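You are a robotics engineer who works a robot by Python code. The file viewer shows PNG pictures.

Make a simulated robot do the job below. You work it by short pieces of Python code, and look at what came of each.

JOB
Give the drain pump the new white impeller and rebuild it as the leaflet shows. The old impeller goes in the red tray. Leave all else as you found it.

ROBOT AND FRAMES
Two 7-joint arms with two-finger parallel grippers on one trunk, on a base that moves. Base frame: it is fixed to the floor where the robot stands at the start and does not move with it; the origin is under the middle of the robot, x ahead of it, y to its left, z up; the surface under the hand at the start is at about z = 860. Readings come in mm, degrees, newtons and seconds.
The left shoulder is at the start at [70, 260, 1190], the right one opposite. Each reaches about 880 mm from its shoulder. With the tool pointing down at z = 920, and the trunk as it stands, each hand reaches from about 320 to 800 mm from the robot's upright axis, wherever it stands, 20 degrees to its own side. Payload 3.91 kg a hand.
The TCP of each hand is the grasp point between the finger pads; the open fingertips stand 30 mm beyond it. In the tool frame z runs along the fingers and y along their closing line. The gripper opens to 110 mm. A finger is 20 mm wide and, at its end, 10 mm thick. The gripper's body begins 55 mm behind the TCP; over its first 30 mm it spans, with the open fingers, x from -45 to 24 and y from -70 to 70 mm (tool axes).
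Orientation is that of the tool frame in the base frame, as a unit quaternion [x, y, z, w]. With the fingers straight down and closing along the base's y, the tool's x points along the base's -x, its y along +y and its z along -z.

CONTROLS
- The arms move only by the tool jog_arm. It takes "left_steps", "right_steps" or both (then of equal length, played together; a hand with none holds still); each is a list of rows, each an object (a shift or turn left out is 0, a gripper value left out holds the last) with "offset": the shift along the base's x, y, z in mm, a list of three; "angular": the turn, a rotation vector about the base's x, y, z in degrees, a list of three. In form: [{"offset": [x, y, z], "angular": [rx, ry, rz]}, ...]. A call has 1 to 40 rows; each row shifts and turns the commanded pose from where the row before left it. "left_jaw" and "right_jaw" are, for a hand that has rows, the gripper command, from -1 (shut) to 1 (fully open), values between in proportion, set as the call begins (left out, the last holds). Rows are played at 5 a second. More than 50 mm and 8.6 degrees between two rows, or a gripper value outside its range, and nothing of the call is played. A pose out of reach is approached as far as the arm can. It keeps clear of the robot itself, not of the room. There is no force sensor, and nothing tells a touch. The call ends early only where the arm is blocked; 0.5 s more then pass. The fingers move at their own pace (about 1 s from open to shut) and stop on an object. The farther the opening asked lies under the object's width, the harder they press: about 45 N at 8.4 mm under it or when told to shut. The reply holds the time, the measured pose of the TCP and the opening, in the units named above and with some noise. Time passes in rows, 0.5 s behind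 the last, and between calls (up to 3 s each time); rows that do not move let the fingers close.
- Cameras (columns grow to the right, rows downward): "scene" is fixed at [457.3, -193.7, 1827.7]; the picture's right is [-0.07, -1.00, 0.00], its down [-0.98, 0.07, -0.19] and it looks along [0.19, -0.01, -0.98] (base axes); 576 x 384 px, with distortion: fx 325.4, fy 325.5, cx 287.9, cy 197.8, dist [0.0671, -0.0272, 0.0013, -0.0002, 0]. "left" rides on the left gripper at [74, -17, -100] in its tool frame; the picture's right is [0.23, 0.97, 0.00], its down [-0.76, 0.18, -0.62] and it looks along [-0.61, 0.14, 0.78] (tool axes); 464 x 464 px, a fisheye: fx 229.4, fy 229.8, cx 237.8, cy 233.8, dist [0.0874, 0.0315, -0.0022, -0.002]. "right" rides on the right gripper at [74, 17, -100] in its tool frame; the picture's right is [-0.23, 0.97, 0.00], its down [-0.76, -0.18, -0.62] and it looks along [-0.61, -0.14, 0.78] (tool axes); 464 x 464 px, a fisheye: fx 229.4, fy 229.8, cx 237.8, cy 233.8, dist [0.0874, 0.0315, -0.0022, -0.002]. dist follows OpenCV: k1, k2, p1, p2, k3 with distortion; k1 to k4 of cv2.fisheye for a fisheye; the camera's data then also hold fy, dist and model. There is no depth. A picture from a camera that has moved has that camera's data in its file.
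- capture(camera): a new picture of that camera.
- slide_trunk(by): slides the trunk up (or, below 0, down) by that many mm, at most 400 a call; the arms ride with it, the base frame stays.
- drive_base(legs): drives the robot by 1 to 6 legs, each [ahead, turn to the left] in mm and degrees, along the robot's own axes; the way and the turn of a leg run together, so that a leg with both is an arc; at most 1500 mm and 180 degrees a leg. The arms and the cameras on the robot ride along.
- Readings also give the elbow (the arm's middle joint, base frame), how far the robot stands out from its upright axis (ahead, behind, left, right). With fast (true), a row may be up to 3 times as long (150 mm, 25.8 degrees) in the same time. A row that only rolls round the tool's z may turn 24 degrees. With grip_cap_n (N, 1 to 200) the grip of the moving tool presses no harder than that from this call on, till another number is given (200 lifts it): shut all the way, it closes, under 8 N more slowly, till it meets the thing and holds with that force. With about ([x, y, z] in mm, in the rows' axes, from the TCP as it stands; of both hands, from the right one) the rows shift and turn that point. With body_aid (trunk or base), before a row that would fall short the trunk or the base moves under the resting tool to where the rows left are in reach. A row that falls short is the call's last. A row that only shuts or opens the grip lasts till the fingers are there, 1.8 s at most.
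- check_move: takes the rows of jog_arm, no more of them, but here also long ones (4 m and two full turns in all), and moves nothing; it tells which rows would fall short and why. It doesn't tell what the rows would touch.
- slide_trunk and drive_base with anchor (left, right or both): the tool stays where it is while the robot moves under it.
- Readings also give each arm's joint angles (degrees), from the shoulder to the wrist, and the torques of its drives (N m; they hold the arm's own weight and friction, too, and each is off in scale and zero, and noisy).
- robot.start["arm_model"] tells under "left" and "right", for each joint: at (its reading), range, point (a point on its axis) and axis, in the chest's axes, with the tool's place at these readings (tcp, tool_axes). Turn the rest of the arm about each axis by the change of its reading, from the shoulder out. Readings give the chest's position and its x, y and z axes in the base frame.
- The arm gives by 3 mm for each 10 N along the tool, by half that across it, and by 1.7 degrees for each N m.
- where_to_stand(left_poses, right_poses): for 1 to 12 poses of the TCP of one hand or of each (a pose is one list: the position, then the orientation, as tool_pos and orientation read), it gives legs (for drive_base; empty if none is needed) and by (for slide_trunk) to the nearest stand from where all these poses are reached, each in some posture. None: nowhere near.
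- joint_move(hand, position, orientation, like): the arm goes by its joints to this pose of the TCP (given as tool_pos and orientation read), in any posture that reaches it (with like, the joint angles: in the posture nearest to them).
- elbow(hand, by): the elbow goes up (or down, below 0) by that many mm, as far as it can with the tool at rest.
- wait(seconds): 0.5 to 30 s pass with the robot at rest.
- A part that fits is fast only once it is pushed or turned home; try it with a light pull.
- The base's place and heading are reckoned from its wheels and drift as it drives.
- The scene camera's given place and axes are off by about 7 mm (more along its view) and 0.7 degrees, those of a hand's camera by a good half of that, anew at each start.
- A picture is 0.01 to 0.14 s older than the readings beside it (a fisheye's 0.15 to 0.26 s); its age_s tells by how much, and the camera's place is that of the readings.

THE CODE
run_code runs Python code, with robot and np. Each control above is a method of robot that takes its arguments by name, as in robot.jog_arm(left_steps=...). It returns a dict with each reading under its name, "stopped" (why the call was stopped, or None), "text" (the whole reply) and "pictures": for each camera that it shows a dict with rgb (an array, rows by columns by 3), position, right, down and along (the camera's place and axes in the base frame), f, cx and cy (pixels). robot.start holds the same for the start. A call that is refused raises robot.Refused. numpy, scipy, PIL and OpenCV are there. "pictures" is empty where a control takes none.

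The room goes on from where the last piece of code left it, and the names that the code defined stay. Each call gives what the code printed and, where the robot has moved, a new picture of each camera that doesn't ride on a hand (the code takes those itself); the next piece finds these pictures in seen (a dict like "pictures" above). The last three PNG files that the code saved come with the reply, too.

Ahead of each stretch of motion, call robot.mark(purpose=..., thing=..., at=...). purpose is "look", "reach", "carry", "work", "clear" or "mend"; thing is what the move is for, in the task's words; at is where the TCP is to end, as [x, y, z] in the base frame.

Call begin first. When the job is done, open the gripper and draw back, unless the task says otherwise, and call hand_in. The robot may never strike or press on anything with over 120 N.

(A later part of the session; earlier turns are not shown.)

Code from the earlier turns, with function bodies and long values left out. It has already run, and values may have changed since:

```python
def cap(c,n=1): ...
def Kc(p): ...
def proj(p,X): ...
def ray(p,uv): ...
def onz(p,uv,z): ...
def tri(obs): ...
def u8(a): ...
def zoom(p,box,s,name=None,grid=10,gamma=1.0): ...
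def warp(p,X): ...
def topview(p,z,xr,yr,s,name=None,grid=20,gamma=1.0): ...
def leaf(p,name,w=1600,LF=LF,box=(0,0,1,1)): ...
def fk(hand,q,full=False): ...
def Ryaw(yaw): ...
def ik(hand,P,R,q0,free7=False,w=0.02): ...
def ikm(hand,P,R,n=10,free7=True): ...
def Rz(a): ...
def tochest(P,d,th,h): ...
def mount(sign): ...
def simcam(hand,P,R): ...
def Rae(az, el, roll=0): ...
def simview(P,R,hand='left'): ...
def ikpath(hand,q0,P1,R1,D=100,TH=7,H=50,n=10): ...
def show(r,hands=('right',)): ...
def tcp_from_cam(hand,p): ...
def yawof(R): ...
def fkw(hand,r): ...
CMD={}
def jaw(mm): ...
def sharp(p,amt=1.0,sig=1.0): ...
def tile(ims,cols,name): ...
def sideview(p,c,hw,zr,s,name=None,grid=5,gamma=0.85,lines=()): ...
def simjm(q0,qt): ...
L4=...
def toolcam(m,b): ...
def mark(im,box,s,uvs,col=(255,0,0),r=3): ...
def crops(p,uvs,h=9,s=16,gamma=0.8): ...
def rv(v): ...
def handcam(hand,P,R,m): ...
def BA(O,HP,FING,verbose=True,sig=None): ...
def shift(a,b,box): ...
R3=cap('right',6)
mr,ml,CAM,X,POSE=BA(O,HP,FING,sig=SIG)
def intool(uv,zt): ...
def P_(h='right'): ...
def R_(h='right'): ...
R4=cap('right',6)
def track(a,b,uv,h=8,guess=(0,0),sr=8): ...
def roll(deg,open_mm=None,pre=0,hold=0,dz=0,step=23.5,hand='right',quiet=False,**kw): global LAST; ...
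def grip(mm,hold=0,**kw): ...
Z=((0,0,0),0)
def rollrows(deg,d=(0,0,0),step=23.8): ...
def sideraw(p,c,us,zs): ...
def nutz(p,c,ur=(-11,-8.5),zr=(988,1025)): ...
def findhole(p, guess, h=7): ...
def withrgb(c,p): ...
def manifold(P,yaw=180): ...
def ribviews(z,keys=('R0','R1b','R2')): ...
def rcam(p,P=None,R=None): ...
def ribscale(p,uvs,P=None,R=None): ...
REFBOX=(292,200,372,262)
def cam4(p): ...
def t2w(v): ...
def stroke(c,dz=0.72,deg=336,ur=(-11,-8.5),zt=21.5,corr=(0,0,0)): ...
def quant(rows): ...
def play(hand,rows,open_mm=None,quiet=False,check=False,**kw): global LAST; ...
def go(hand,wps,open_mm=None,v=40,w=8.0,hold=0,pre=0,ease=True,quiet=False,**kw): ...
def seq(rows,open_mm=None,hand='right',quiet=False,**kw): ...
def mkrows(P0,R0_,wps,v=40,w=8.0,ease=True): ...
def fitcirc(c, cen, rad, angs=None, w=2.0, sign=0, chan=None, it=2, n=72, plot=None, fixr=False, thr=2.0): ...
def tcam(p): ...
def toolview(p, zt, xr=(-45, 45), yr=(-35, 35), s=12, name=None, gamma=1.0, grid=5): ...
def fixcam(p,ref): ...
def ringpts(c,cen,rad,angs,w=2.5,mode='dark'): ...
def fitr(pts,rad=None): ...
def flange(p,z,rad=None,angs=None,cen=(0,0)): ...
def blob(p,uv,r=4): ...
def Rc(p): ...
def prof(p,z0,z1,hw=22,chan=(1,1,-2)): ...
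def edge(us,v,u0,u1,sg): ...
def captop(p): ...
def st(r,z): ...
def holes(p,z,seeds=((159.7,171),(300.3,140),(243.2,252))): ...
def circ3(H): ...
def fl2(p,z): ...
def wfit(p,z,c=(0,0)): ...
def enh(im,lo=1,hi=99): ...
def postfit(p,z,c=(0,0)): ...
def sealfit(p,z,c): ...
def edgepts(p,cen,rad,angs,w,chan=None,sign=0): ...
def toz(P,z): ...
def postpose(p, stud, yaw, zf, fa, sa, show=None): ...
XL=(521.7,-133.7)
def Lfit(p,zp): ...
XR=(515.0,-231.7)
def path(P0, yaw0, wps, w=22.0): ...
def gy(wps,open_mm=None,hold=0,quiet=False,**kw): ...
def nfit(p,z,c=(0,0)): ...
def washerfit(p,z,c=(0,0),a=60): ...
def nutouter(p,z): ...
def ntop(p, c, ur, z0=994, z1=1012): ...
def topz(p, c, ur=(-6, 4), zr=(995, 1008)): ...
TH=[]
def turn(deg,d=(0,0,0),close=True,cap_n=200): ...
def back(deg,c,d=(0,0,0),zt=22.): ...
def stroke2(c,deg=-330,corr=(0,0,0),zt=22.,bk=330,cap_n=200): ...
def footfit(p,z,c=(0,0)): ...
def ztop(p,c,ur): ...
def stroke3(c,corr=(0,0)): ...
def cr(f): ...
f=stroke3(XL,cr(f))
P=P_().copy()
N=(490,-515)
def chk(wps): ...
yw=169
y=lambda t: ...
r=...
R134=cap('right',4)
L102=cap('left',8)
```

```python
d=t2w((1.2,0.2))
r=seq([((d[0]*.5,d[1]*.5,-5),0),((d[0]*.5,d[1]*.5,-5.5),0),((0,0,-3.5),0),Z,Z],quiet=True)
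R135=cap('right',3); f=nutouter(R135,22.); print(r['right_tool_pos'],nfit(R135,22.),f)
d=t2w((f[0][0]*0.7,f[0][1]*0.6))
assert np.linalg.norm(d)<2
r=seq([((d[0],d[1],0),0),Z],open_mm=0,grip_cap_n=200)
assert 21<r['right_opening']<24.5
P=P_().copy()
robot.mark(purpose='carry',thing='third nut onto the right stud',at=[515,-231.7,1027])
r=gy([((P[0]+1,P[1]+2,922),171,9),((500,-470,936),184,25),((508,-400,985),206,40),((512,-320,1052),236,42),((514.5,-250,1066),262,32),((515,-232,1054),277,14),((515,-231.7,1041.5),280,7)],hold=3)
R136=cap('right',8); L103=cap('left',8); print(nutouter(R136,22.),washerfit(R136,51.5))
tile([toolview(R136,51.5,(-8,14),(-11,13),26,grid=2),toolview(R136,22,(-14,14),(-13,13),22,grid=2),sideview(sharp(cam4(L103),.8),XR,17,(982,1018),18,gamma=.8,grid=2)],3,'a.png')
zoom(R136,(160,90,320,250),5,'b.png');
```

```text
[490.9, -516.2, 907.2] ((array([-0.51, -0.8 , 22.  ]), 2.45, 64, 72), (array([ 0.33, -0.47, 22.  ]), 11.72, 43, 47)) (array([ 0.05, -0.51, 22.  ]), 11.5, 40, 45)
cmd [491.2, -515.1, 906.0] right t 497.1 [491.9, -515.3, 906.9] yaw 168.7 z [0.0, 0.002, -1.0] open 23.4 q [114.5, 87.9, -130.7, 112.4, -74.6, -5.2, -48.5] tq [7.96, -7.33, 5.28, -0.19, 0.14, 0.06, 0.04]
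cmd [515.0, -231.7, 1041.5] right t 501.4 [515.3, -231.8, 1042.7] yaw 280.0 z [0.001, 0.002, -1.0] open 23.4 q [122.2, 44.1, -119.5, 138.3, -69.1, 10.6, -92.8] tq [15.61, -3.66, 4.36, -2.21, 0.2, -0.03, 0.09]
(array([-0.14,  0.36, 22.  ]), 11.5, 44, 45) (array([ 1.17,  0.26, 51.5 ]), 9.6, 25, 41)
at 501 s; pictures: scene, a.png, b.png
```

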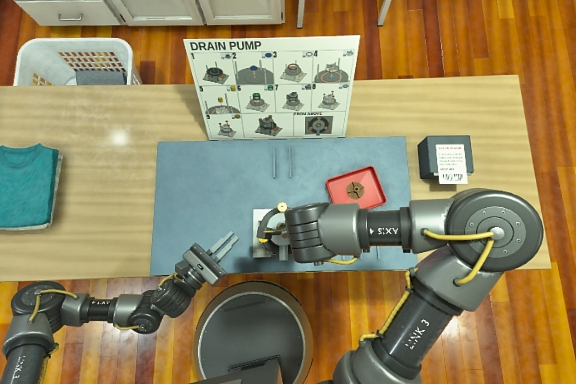

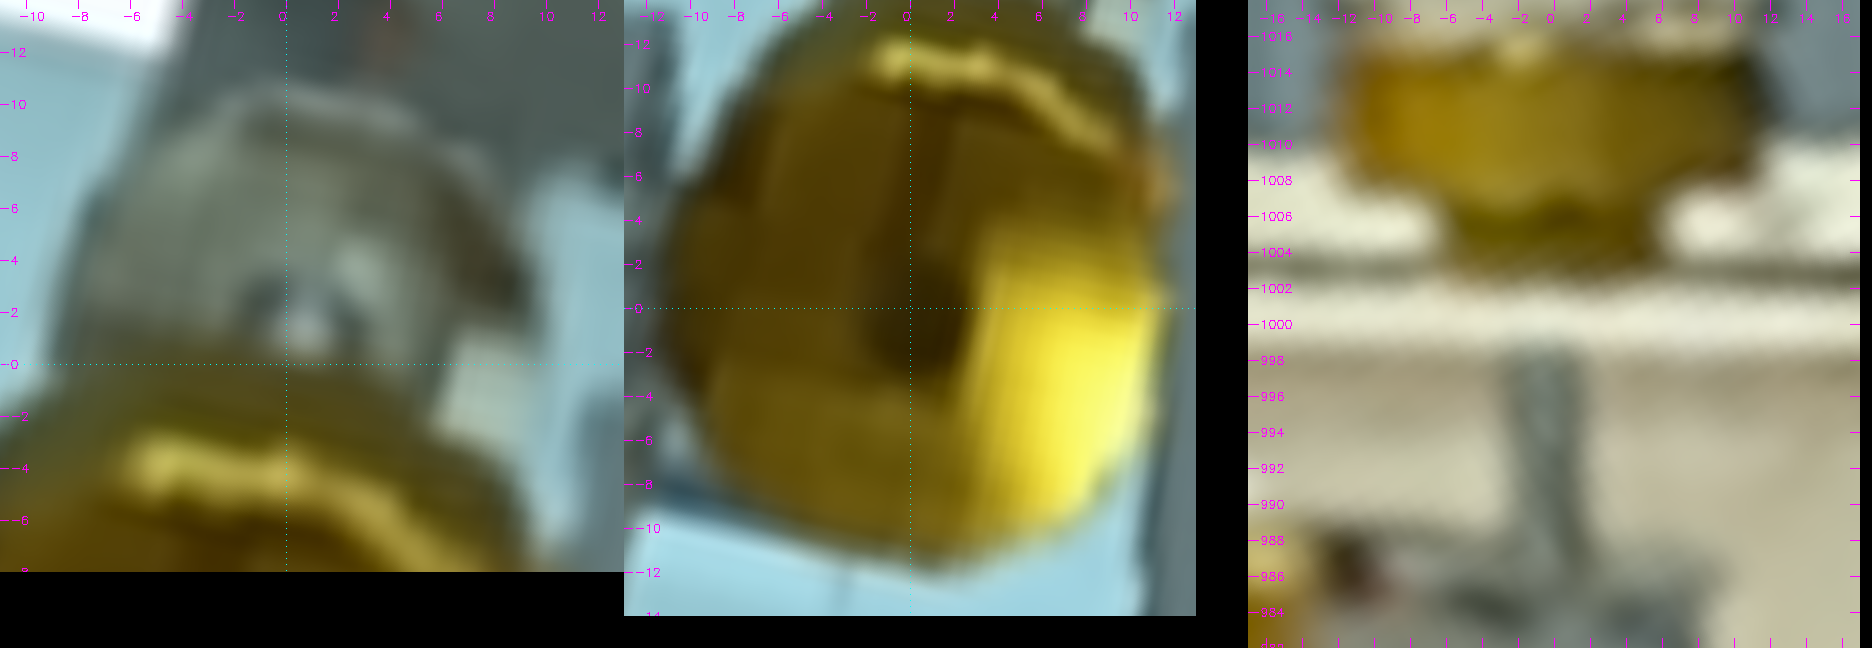

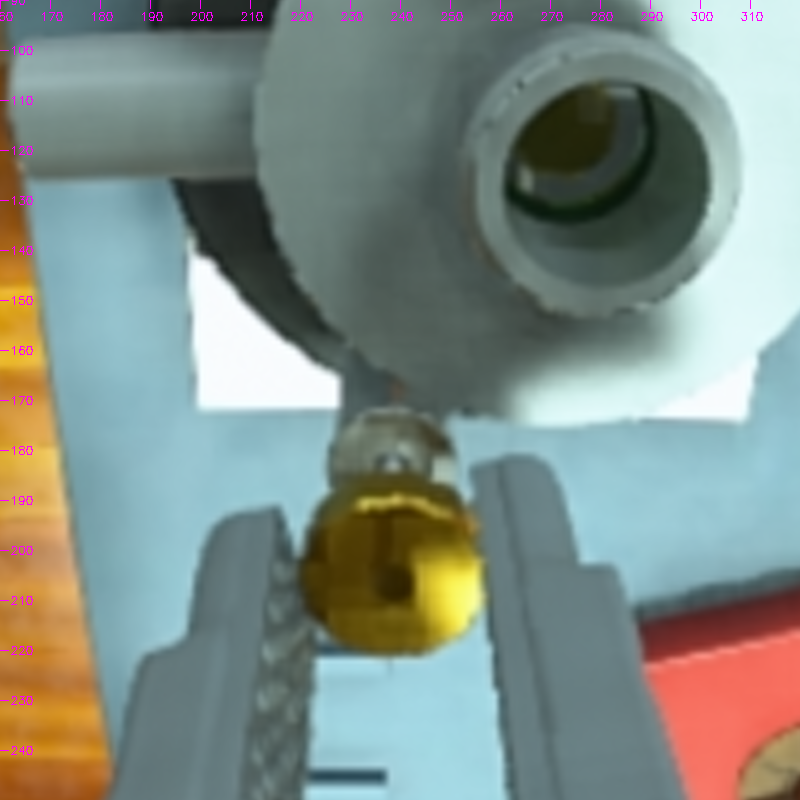

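```python
d=t2w((1.2,0.25))
r=seq([((d[0],d[1],-1.2),0),((0,0,-1.8),0),((0,0,-1.8),0),((0,0,-1.9),0),Z,Z])
R137=cap('right',4); L104=cap('left',6)
print(washerfit(R137,45,(0,0),a=50),nutouter(R137,22))
tile([toolview(R137,45,(-8,14),(-11,13),26,grid=2),sideview(sharp(cam4(L104),.8),XR,17,(982,1018),18,gamma=.8,grid=2)],2,'a.png')
```

```text
cmd [515.0, -230.5, 1034.8] right t 502.7 [514.7, -231.3, 1035.4] yaw 280.0 z [0.001, 0.004, -1.0] open 23.4 q [121.1, 43.9, -119.7, 138.2, -68.8, 9.4, -92.8] tq [15.25, -3.37, 3.75, -1.91, -0.31, -0.06, 0.13]
(array([-0.09, -0.05, 45.  ]), 9.6, 24, 34) (array([-0.08,  0.54, 22.  ]), 11.5, 44, 45)
at 503 s; pictures: scene, a.png
```

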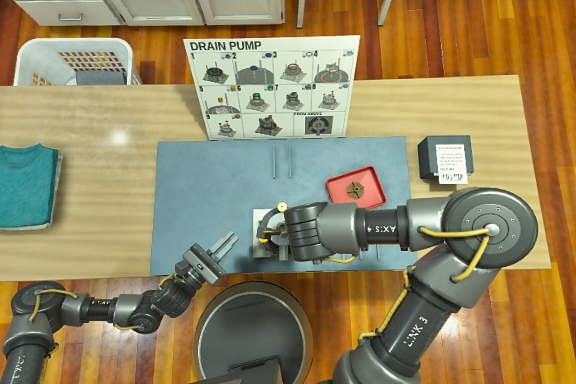

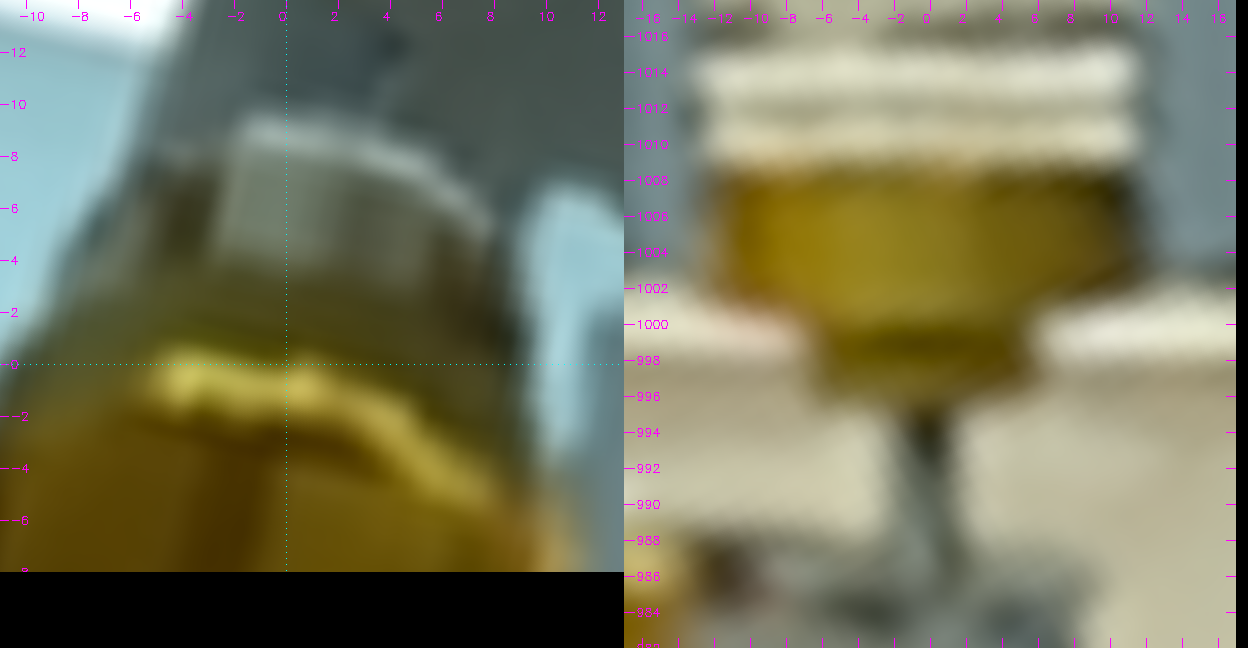

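```python
r=seq([((-0.2,-0.2,-2.2),0),((0,0,-2.3),0),((0,0,-2),0),((0,0,-1.5),0),Z,Z])
L105=cap('left',6); cam4(L105)
robot.mark(purpose='work',thing='third nut screwed down',at=[514.8,-231.3,1024])
n0=len(TH)
r=turn(-258,(0,-0.5,-0.3),close=False)
f=back(330,XR,(0,0,0.8))
tile([sideview(sharp(cam4(p),.8),XR,16,(980,1010),20,gamma=.8,grid=2) for p in (L4,L105,TH[-1][1])],3,'a.png'); print(L105['sh'])
```

```text
cmd [514.8, -230.7, 1026.8] right t 504.0 [515.1, -229.7, 1030.2] yaw 280.0 z [0.004, 0.002, -1.0] open 23.4 q [120.0, 43.7, -119.8, 138.1, -68.8, 8.2, -92.7] tq [13.98, -3.86, 3.15, -1.12, 0.29, -0.02, 0.1]
turn -258 cmd [ 514.8 -231.2 1026. ] read [515.1, -232.5, 1029.3] 22.0 j7 165.1 tq [12.59, -3.71, 3.52, -0.59, 0.95, 0.26, 0.12] sh [-0.68 -0.42]
back 330 read [514.6, -231.0, 1027.0] j7 -164.5 tq [14.83, -3.9, 4.15, -2.23, 0.18, -0.11, 0.13] hole (array([-1.12, -1.16, 22.  ]), 2.67, 72, 72) outer (array([-1.09, -1.28, 22.  ]), 11.5, 42, 45) sh [-0.09 -0.63]
[-0.97 -0.58]
at 511 s; pictures: scene, a.png
```

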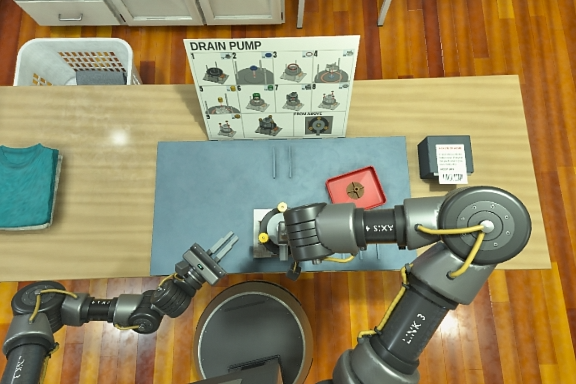

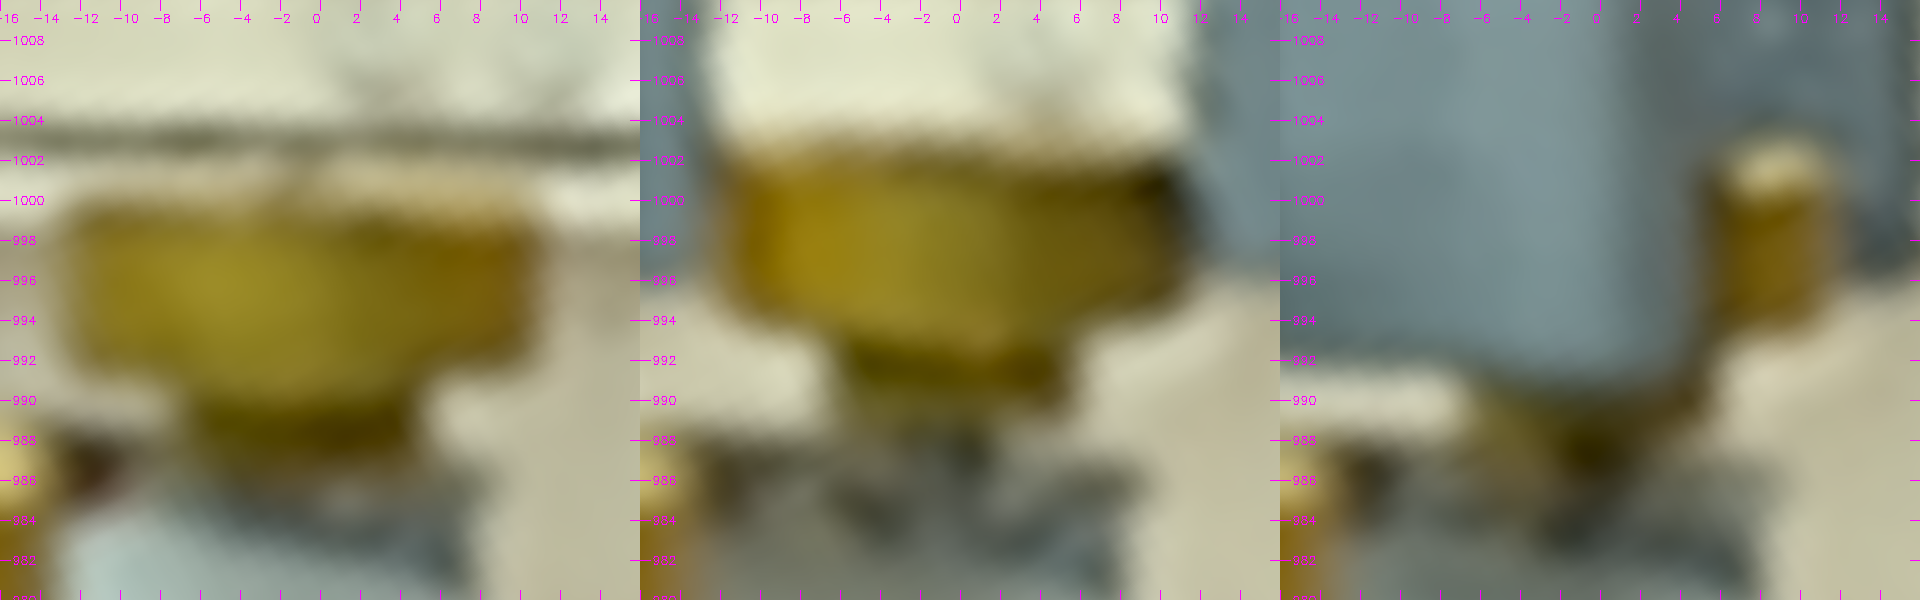

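```python
f=stroke3(XR,cr(f)); f=stroke3(XR,cr(f))
r=turn(-250,(0,0,-0.5))
if abs(r['right_joint torques'][6]-0.1)<0.12:
    r=turn(-40,(0,0,0),close=False)
if abs(r['right_joint torques'][6]-0.1)<0.12:
    r=turn(-40,(0,0,0),close=False)
tile([sideview(sharp(cam4(p),.8),XR,16,(980,1010),20,gamma=.8,grid=2) for p in (L4,TH[-3][1],TH[-1][1])],3,'a.png')
```

```text
turn -330 cmd [ 515.  -231.8 1025.5] read [514.0, -233.8, 1026.8] 23.5 j7 165.0 tq [15.05, -3.81, 4.69, -2.15, 0.95, 0.04, 0.12] sh [-0.83 -0.48]
back 330 read [514.7, -232.7, 1028.2] j7 -164.9 tq [15.01, -4.01, 4.49, -1.96, 0.12, 0.03, 0.05] hole (array([-0.73,  0.26, 22.  ]), 2.71, 72, 72) outer (array([-0.56,  0.19, 22.  ]), 11.5, 40, 45) sh [-0.07 -0.69]
turn -330 cmd [ 515.  -231.8 1024.8] read [515.1, -231.6, 1026.5] 23.3 j7 165.1 tq [14.08, -4.82, 3.93, -1.69, 0.71, -0.07, 0.14] sh [-0.84 -0.38]
back 330 read [515.3, -231.4, 1026.1] j7 -164.8 tq [15.15, -3.22, 3.89, -2.08, 0.16, 0.02, 0.04] hole (array([-0.72,  0.01, 22.  ]), 2.77, 72, 72) outer (array([-0.65, -0.06, 22.  ]), 11.5, 37, 45) sh [-0.08 -0.66]
turn -250 cmd [ 515.  -231.8 1024.4] read [515.9, -233.8, 1024.5] 22.0 j7 85.2 tq [14.24, -3.6, 3.9, -0.52, 0.39, 0.34, 0.15] sh [-0.01 -0.51]
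turn -40 cmd [ 515.  -231.8 1024.3] read [515.7, -233.7, 1024.4] 22.0 j7 125.0 tq [14.41, -3.48, 3.77, -1.11, 0.35, 0.57, 0.15] sh [-0.3  -0.18]
turn -40 cmd [ 515.  -231.8 1024.2] read [515.5, -233.6, 1024.4] 22.0 j7 165.1 tq [15.04, -4.84, 3.68, -0.58, 0.34, 0.43, 0.09] sh [-0.13 -0.12]
at 533 s; pictures: scene, a.png
```

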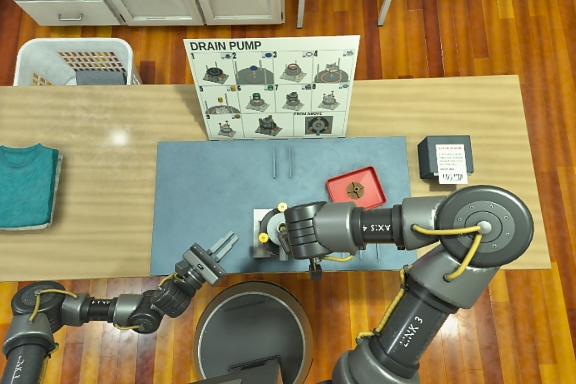

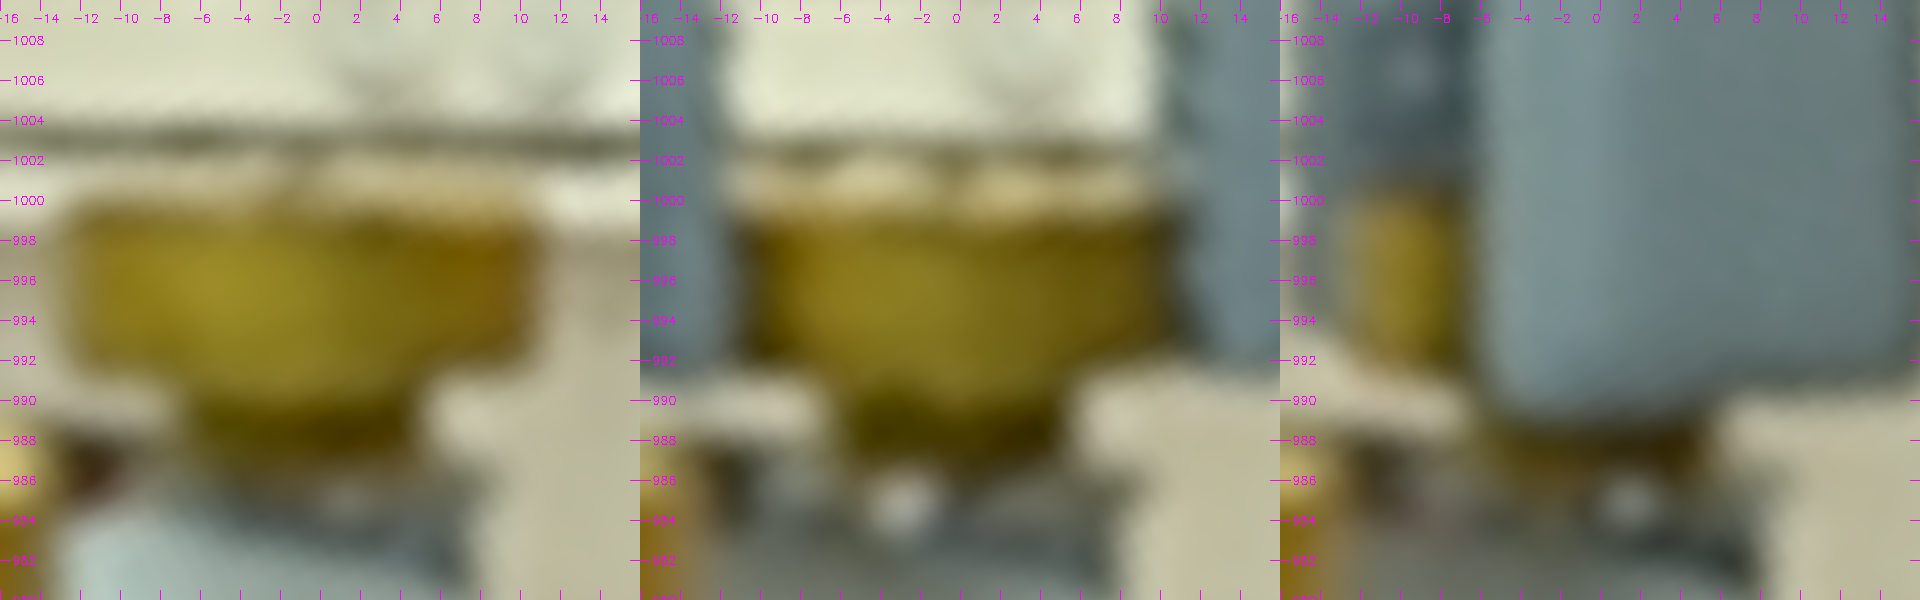

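```python
robot.mark(purpose='work',thing='third nut tightened',at=[515,-231.8,1024])
f=back(330,XR,(0,0,0.4))
def tighten(n,cap_n=12,step=23.8,lim=0.22,first=0):
    tot=0; r=seq([Z],open_mm=0,grip_cap_n=cap_n,quiet=True); print('grip',r['right_opening'],r['right_joint torques'])
    if first:
        r=seq(rollrows(-first,(0,0,-first/480)),quiet=True); tot+=first; print(tot,r['right_opening'],r['right_joint angles'][6],r['right_joint torques'])
        if abs(r['right_joint torques'][6]-0.1)>lim-0.1: n=0
    for k in range(n):
        r=seq([((0,0,-0.1*(k%2)),-step)],quiet=True); tot+=step
        print(round(tot),r['right_opening'],r['right_joint angles'][6],r['right_joint torques'])
        if abs(r['right_joint torques'][6]-0.1)>lim-0.1 or r['right_joint angles'][6]>145: break
    a=cap('right',3); b=cap('left',5); cam4(b); TH.append((a,b)); print('sh',b['sh']); return tot,r
tot,r=tighten(13)
tile([sideview(sharp(cam4(p),.8),XR,16,(980,1010),20,gamma=.8,grid=2) for p in (L4,TH[-1][1])]+[toolview(TH[-1][0],22,(-15,15),(-16,16),20,grid=2)],3,'a.png')
```

```text
back 330 read [515.0, -232.8, 1024.9] j7 -164.8 tq [16.08, -3.47, 4.13, -1.43, 0.12, 0.04, 0.09] hole (array([-0.67,  0.24, 22.  ]), 2.8, 72, 72) outer (array([-0.86,  0.27, 22.  ]), 11.5, 39, 45) sh [-0.12 -0.65]
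grip 24.2 [15.42, -3.23, 4.29, -2.12, 0.18, -0.07, 0.07]
24 24.2 -140.9 [14.9, -3.88, 4.19, -2.2, -0.02, 0.01, 0.14]
48 24.1 -117.1 [15.44, -3.44, 4.26, -1.5, 0.12, 0.28, 0.03]
71 22.6 -93.6 [15.45, -3.2, 4.11, -1.84, 0.12, 0.0, -0.04]
sh [-0.32 -0.4 ]
at 541 s; pictures: scene, a.png
```

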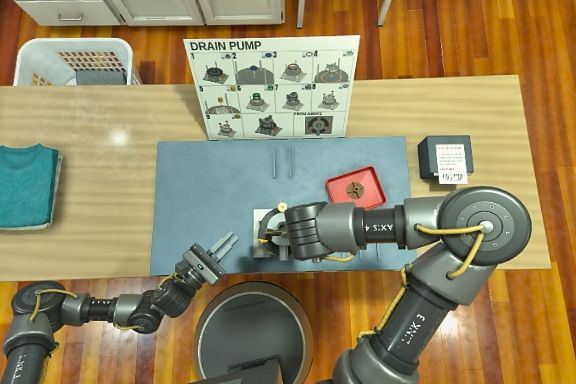

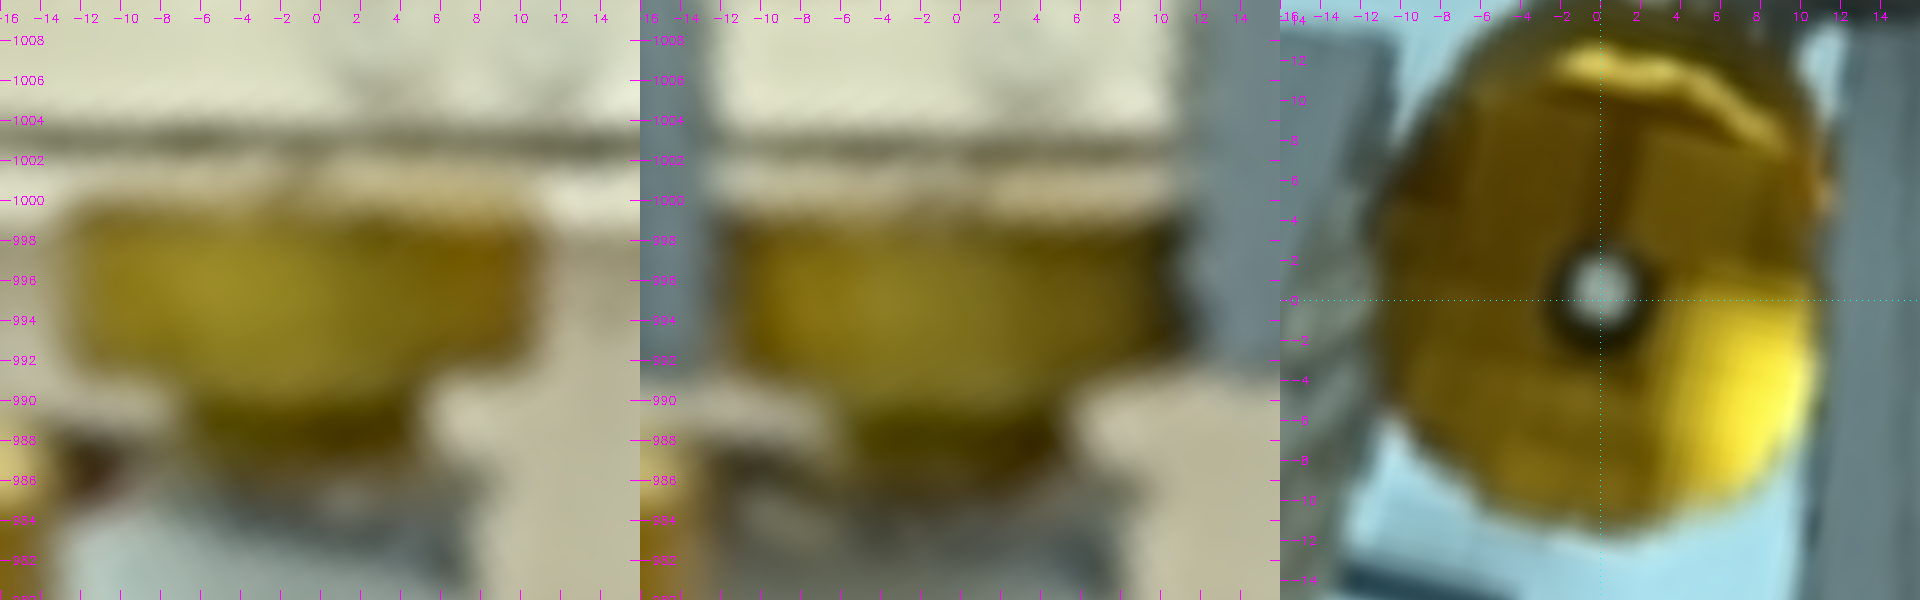

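```python
def pumpmove(b):
    return [ (s[0].round(2).tolist(),s[1]) if s is not None else None for s in (shift(L102,b,bx) for bx in PB)]
print(REFBOX); PB=[REFBOX]
for k in range(5):
    r=seq([((0,0,0),-10)],quiet=True); a=cap('right',2); b=cap('left',2); cam4(b); TH.append((a,b))
    print(k,r['right_opening'],r['right_joint angles'][6],r['right_joint torques'],b['sh'])
    if r['right_joint torques'][6]>0.35: break
tile([toolview(p[0],22,(-15,15),(-15,15),11,grid=5) for p in TH[-6:]],6,'a.png')
zoom(TH[-1][1],(230,40,430,260),4,'b.png');
```

```text
(292, 200, 372, 262)
0 22.6 -83.9 [15.84, -2.85, 4.52, -2.32, -0.56, -0.15, 0.16] [-0.12 -0.46]
1 22.6 -73.4 [15.53, -3.35, 4.34, -1.79, 0.14, 0.34, 0.14] [-0.06 -0.47]
2 22.6 -63.8 [15.19, -3.94, 3.81, -0.58, 0.42, 0.36, 0.16] [ 0.08 -0.29]
3 22.6 -53.4 [15.15, -4.22, 4.16, -1.31, 0.06, 0.43, 0.18] [ 0.06 -0.46]
4 22.6 -43.6 [15.52, -3.75, 4.49, -0.92, 0.14, 0.3, 0.18] [ 0.14 -0.34]
at 544 s; pictures: scene, a.png, b.png
```

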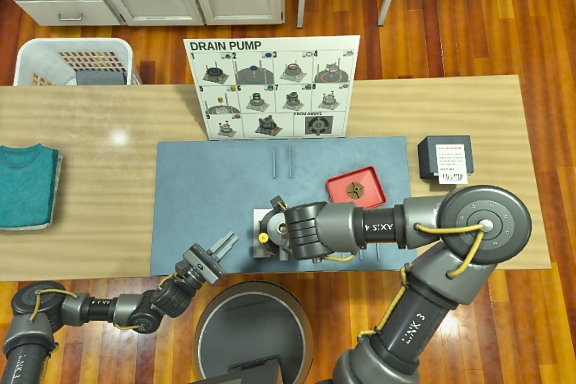

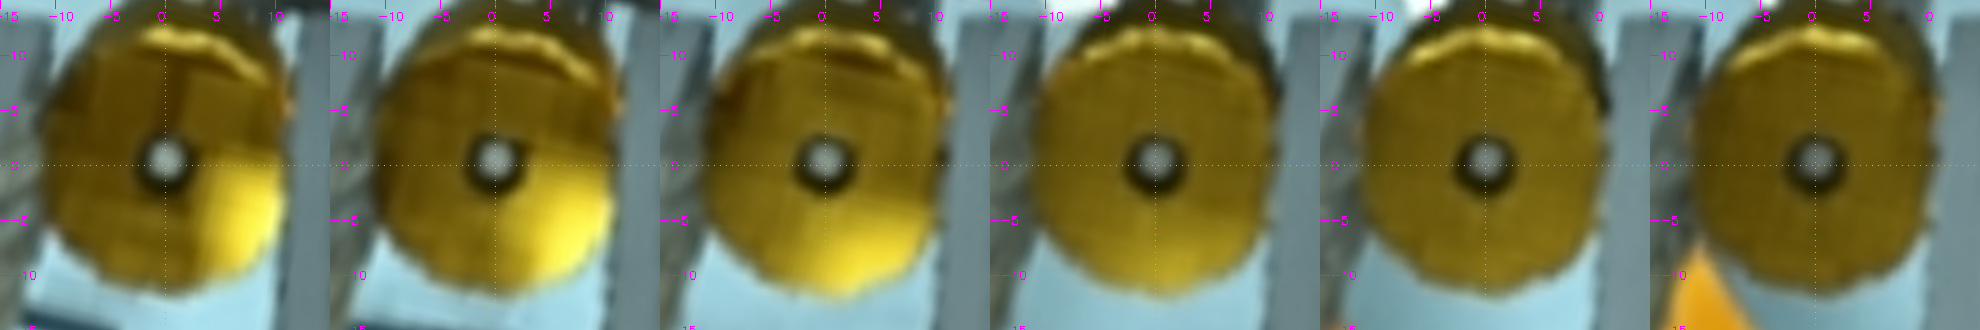

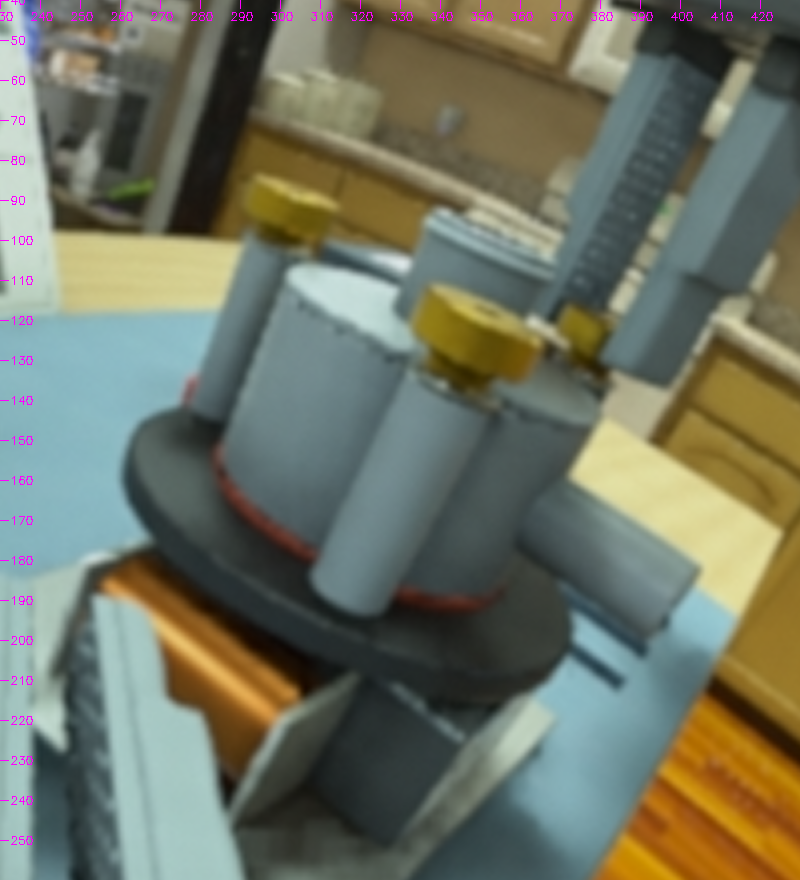

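```python
def creep(n,step=20,lim=0.36):
    o0=None
    for k in range(n):
        r=seq([((0,0,-0.1*(k%2)),-step)],quiet=True); b=cap('left',2); cam4(b); TH.append((None,b))
        print(k,r['right_opening'],r['right_joint angles'][6],r['right_joint torques'],b['sh'])
        o0=o0 or r['right_opening']
        if r['right_joint torques'][6]>lim or r['right_joint angles'][6]>166-step or abs(r['right_opening']-o0)>0.3 or np.abs(b['sh']-[-0.4,-0.4]).max()>1.3: break
    return r
r=creep(10)
a=cap('right',3)
tile([sideview(sharp(cam4(p),.8),XR,16,(980,1010),20,gamma=.8,grid=2) for p in (L4,TH[-1][1])]+[toolview(a,22,(-15,15),(-16,16),20,grid=2)],3,'a.png')
```

```text
0 22.6 -23.1 [15.47, -4.22, 4.36, -1.04, 0.08, 0.31, 0.14] [-0.06 -0.33]
1 22.6 -3.1 [15.76, -3.86, 4.34, -0.91, 0.22, 0.29, 0.18] [ 0.32 -0.4 ]
2 22.6 16.6 [15.38, -4.44, 4.3, -1.11, 0.1, 0.3, 0.14] [ 0.29 -0.54]
3 22.6 36.7 [14.82, -3.71, 4.3, -0.8, 1.03, 0.25, 0.24] [ 0.04 -0.6 ]
4 22.6 56.6 [15.6, -4.21, 4.6, -1.44, 0.85, 0.44, 0.21] [-0.03 -0.27]
5 22.6 76.6 [14.27, -4.81, 4.16, -1.02, 1.04, 0.4, 0.26] [-0.15 -0.32]
6 23.1 96.3 [16.01, -4.32, 3.79, -1.8, 0.2, -0.11, 0.24] [-0.71  0.23]
at 549 s; pictures: scene, a.png
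```

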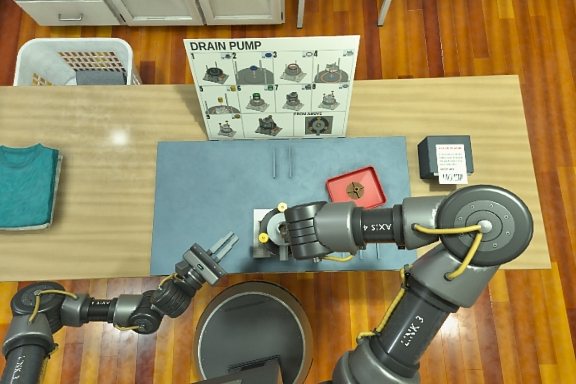

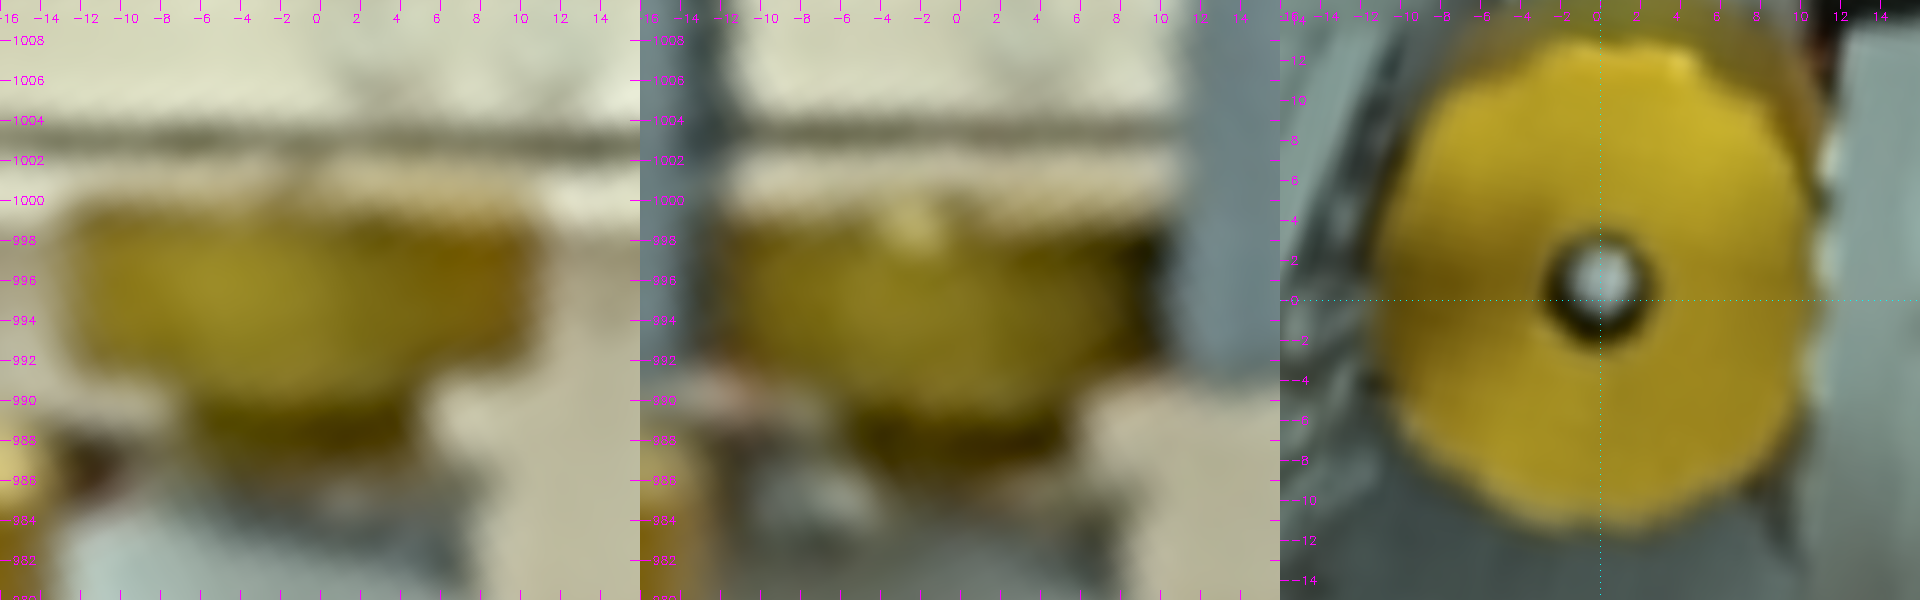

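```python
r=seq([Z],open_mm=0,grip_cap_n=28,quiet=True); print(r['right_opening'],r['right_joint angles'][6],r['right_joint torques'])
for k in range(5):
    r=seq([((0,0,0),-13)],quiet=True); b=cap('left',2); cam4(b); a=cap('right',2); TH.append((a,b))
    print(k,r['right_opening'],r['right_joint angles'][6],r['right_joint torques'],b['sh'])
    if r['right_joint torques'][6]>0.45 or r['right_joint angles'][6]>153: break
tile([toolview(p[0],22,(-15,15),(-15,15),13,grid=5) for p in TH[-(k+1):]],5,'a.png')
```

```text
22.4 96.3 [15.45, -3.47, 3.91, -1.78, 0.11, -0.14, 0.11]
0 22.4 109.2 [16.05, -3.57, 4.29, -1.01, 0.19, 0.41, 0.26] [-0.46 -0.14]
1 22.4 122.2 [15.39, -3.32, 4.2, -1.64, 0.27, 0.52, 0.34] [-0.19  0.05]
2 22.4 135.0 [14.46, -4.3, 3.79, -0.83, 0.14, 0.37, 0.38] [-0.43 -0.23]
3 22.4 148.2 [14.93, -3.32, 3.62, -1.03, 0.28, 0.46, 0.37] [-0.16 -0.09]
4 22.4 160.9 [14.54, -3.9, 3.57, -0.9, 0.32, 0.48, 0.42] [-0.13 -0.15]
at 553 s; pictures: scene, a.png
```

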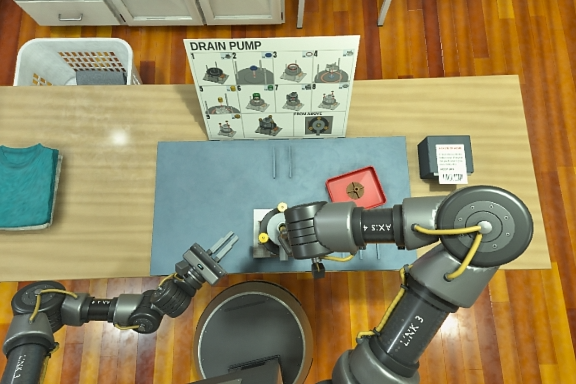

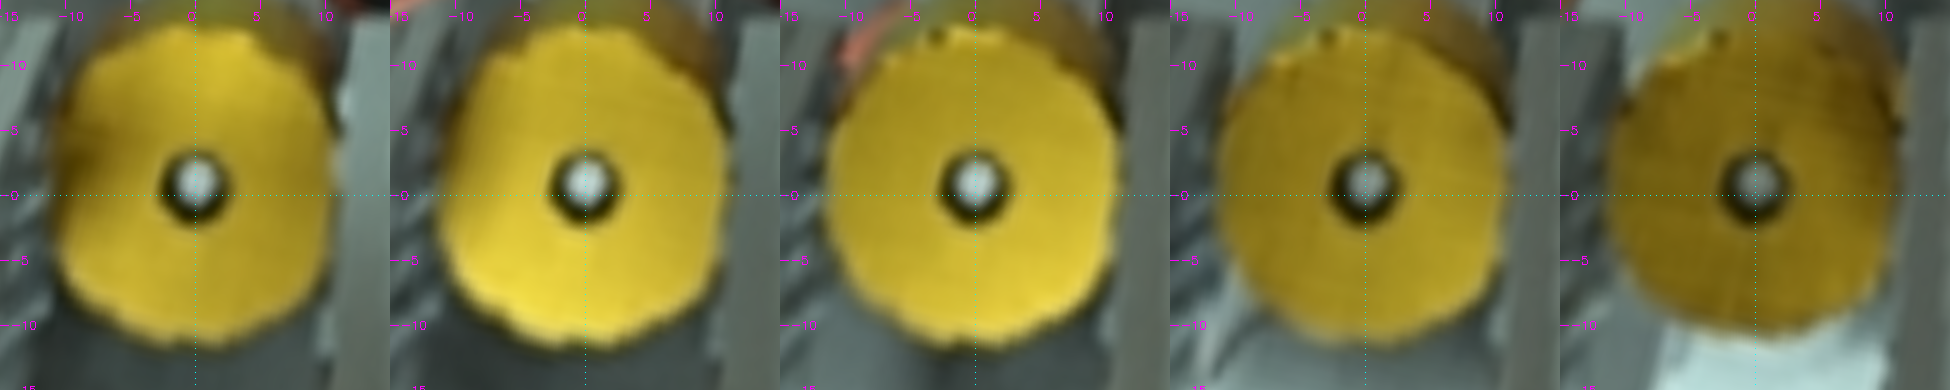

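```python
robot.mark(purpose='clear',thing='third nut',at=[515,-231.8,1055])
r=seq([Z],open_mm=34,quiet=True)
R138=cap('right',8); L106=cap('left',10); cam4(L106)
def tipoff(p,z=22):
    h=fitcirc(tcam(p),(0,0,z),2.75,w=2.,sign=1,chan=(1,1,-2)); c=h[0]
    xs=np.arange(-3,3.01,0.1); Xg,Yg=np.meshgrid(xs,xs,indexing='ij')
    v=warp(tcam(p),np.stack([Xg+c[0],Yg+c[1],np.full_like(Xg,z)],-1))[...,2]
    w=np.clip(v-0.5*(v.max()+np.percentile(v,10)),0,None)*(Xg**2+Yg**2<9)
    o=fitcirc(tcam(p),(c[0],c[1],z),11.6,w=1.5,angs=np.arange(110,251,3.),chan=(1,1,-2),sign=-1,thr=1.0)
    return c[:2].round(2),h[1],np.array([(w*Xg).sum(),(w*Yg).sum()]).round(2)/w.sum(),o[1]
for nm in ('R2','R2b','R3','R4','R5','R6','R7','R138'):
    try: print(nm,tipoff(globals()[nm]))
    except Exception as e: print(nm,e)
tile([toolview(p,22,(-15,15),(-15,15),16,grid=5) for p in (R3,R4,R138)],3,'a.png')
def rawside(p,c,hw,zr,s,**k):
    q=dict(CAM['L4']); q['rgb']=p['rgb']; return sideview(sharp(q,.8),c,hw,zr,s,**k)
tile([rawside(p,(541.5,-184.5),62,(960,1015),15,gamma=.8) for p in (L4,L106)],1,'b.png')
```

```text
R2 (array([-0.1 ,  0.45]), 3.84, array([1.88, 0.58]), 7.5)
R2b (array([-1.04,  0.85]), 3.95, array([1.35, 0.2 ]), 10.32)
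R3 (array([-3.2 , -0.12]), 2.68, array([-0.32,  0.04]), 12.28)
R4 (array([-0.8 , -0.28]), 2.55, array([0.41, 0.2 ]), 11.8)
R5 (array([-0.79, -0.1 ]), 2.52, array([0.4, 0.1]), 11.36)
R6 (array([-0.78, -0.1 ]), 2.6, array([0.67, 0.02]), 12.27)
R7 (array([-0.81, -0.04]), 2.78, array([ 1.03, -0.11]), 10.87)
R138 (array([-0.71, -0.36]), 2.53, array([0.31, 0.04]), 11.87)
at 553 s; pictures: scene, a.png, b.png
```

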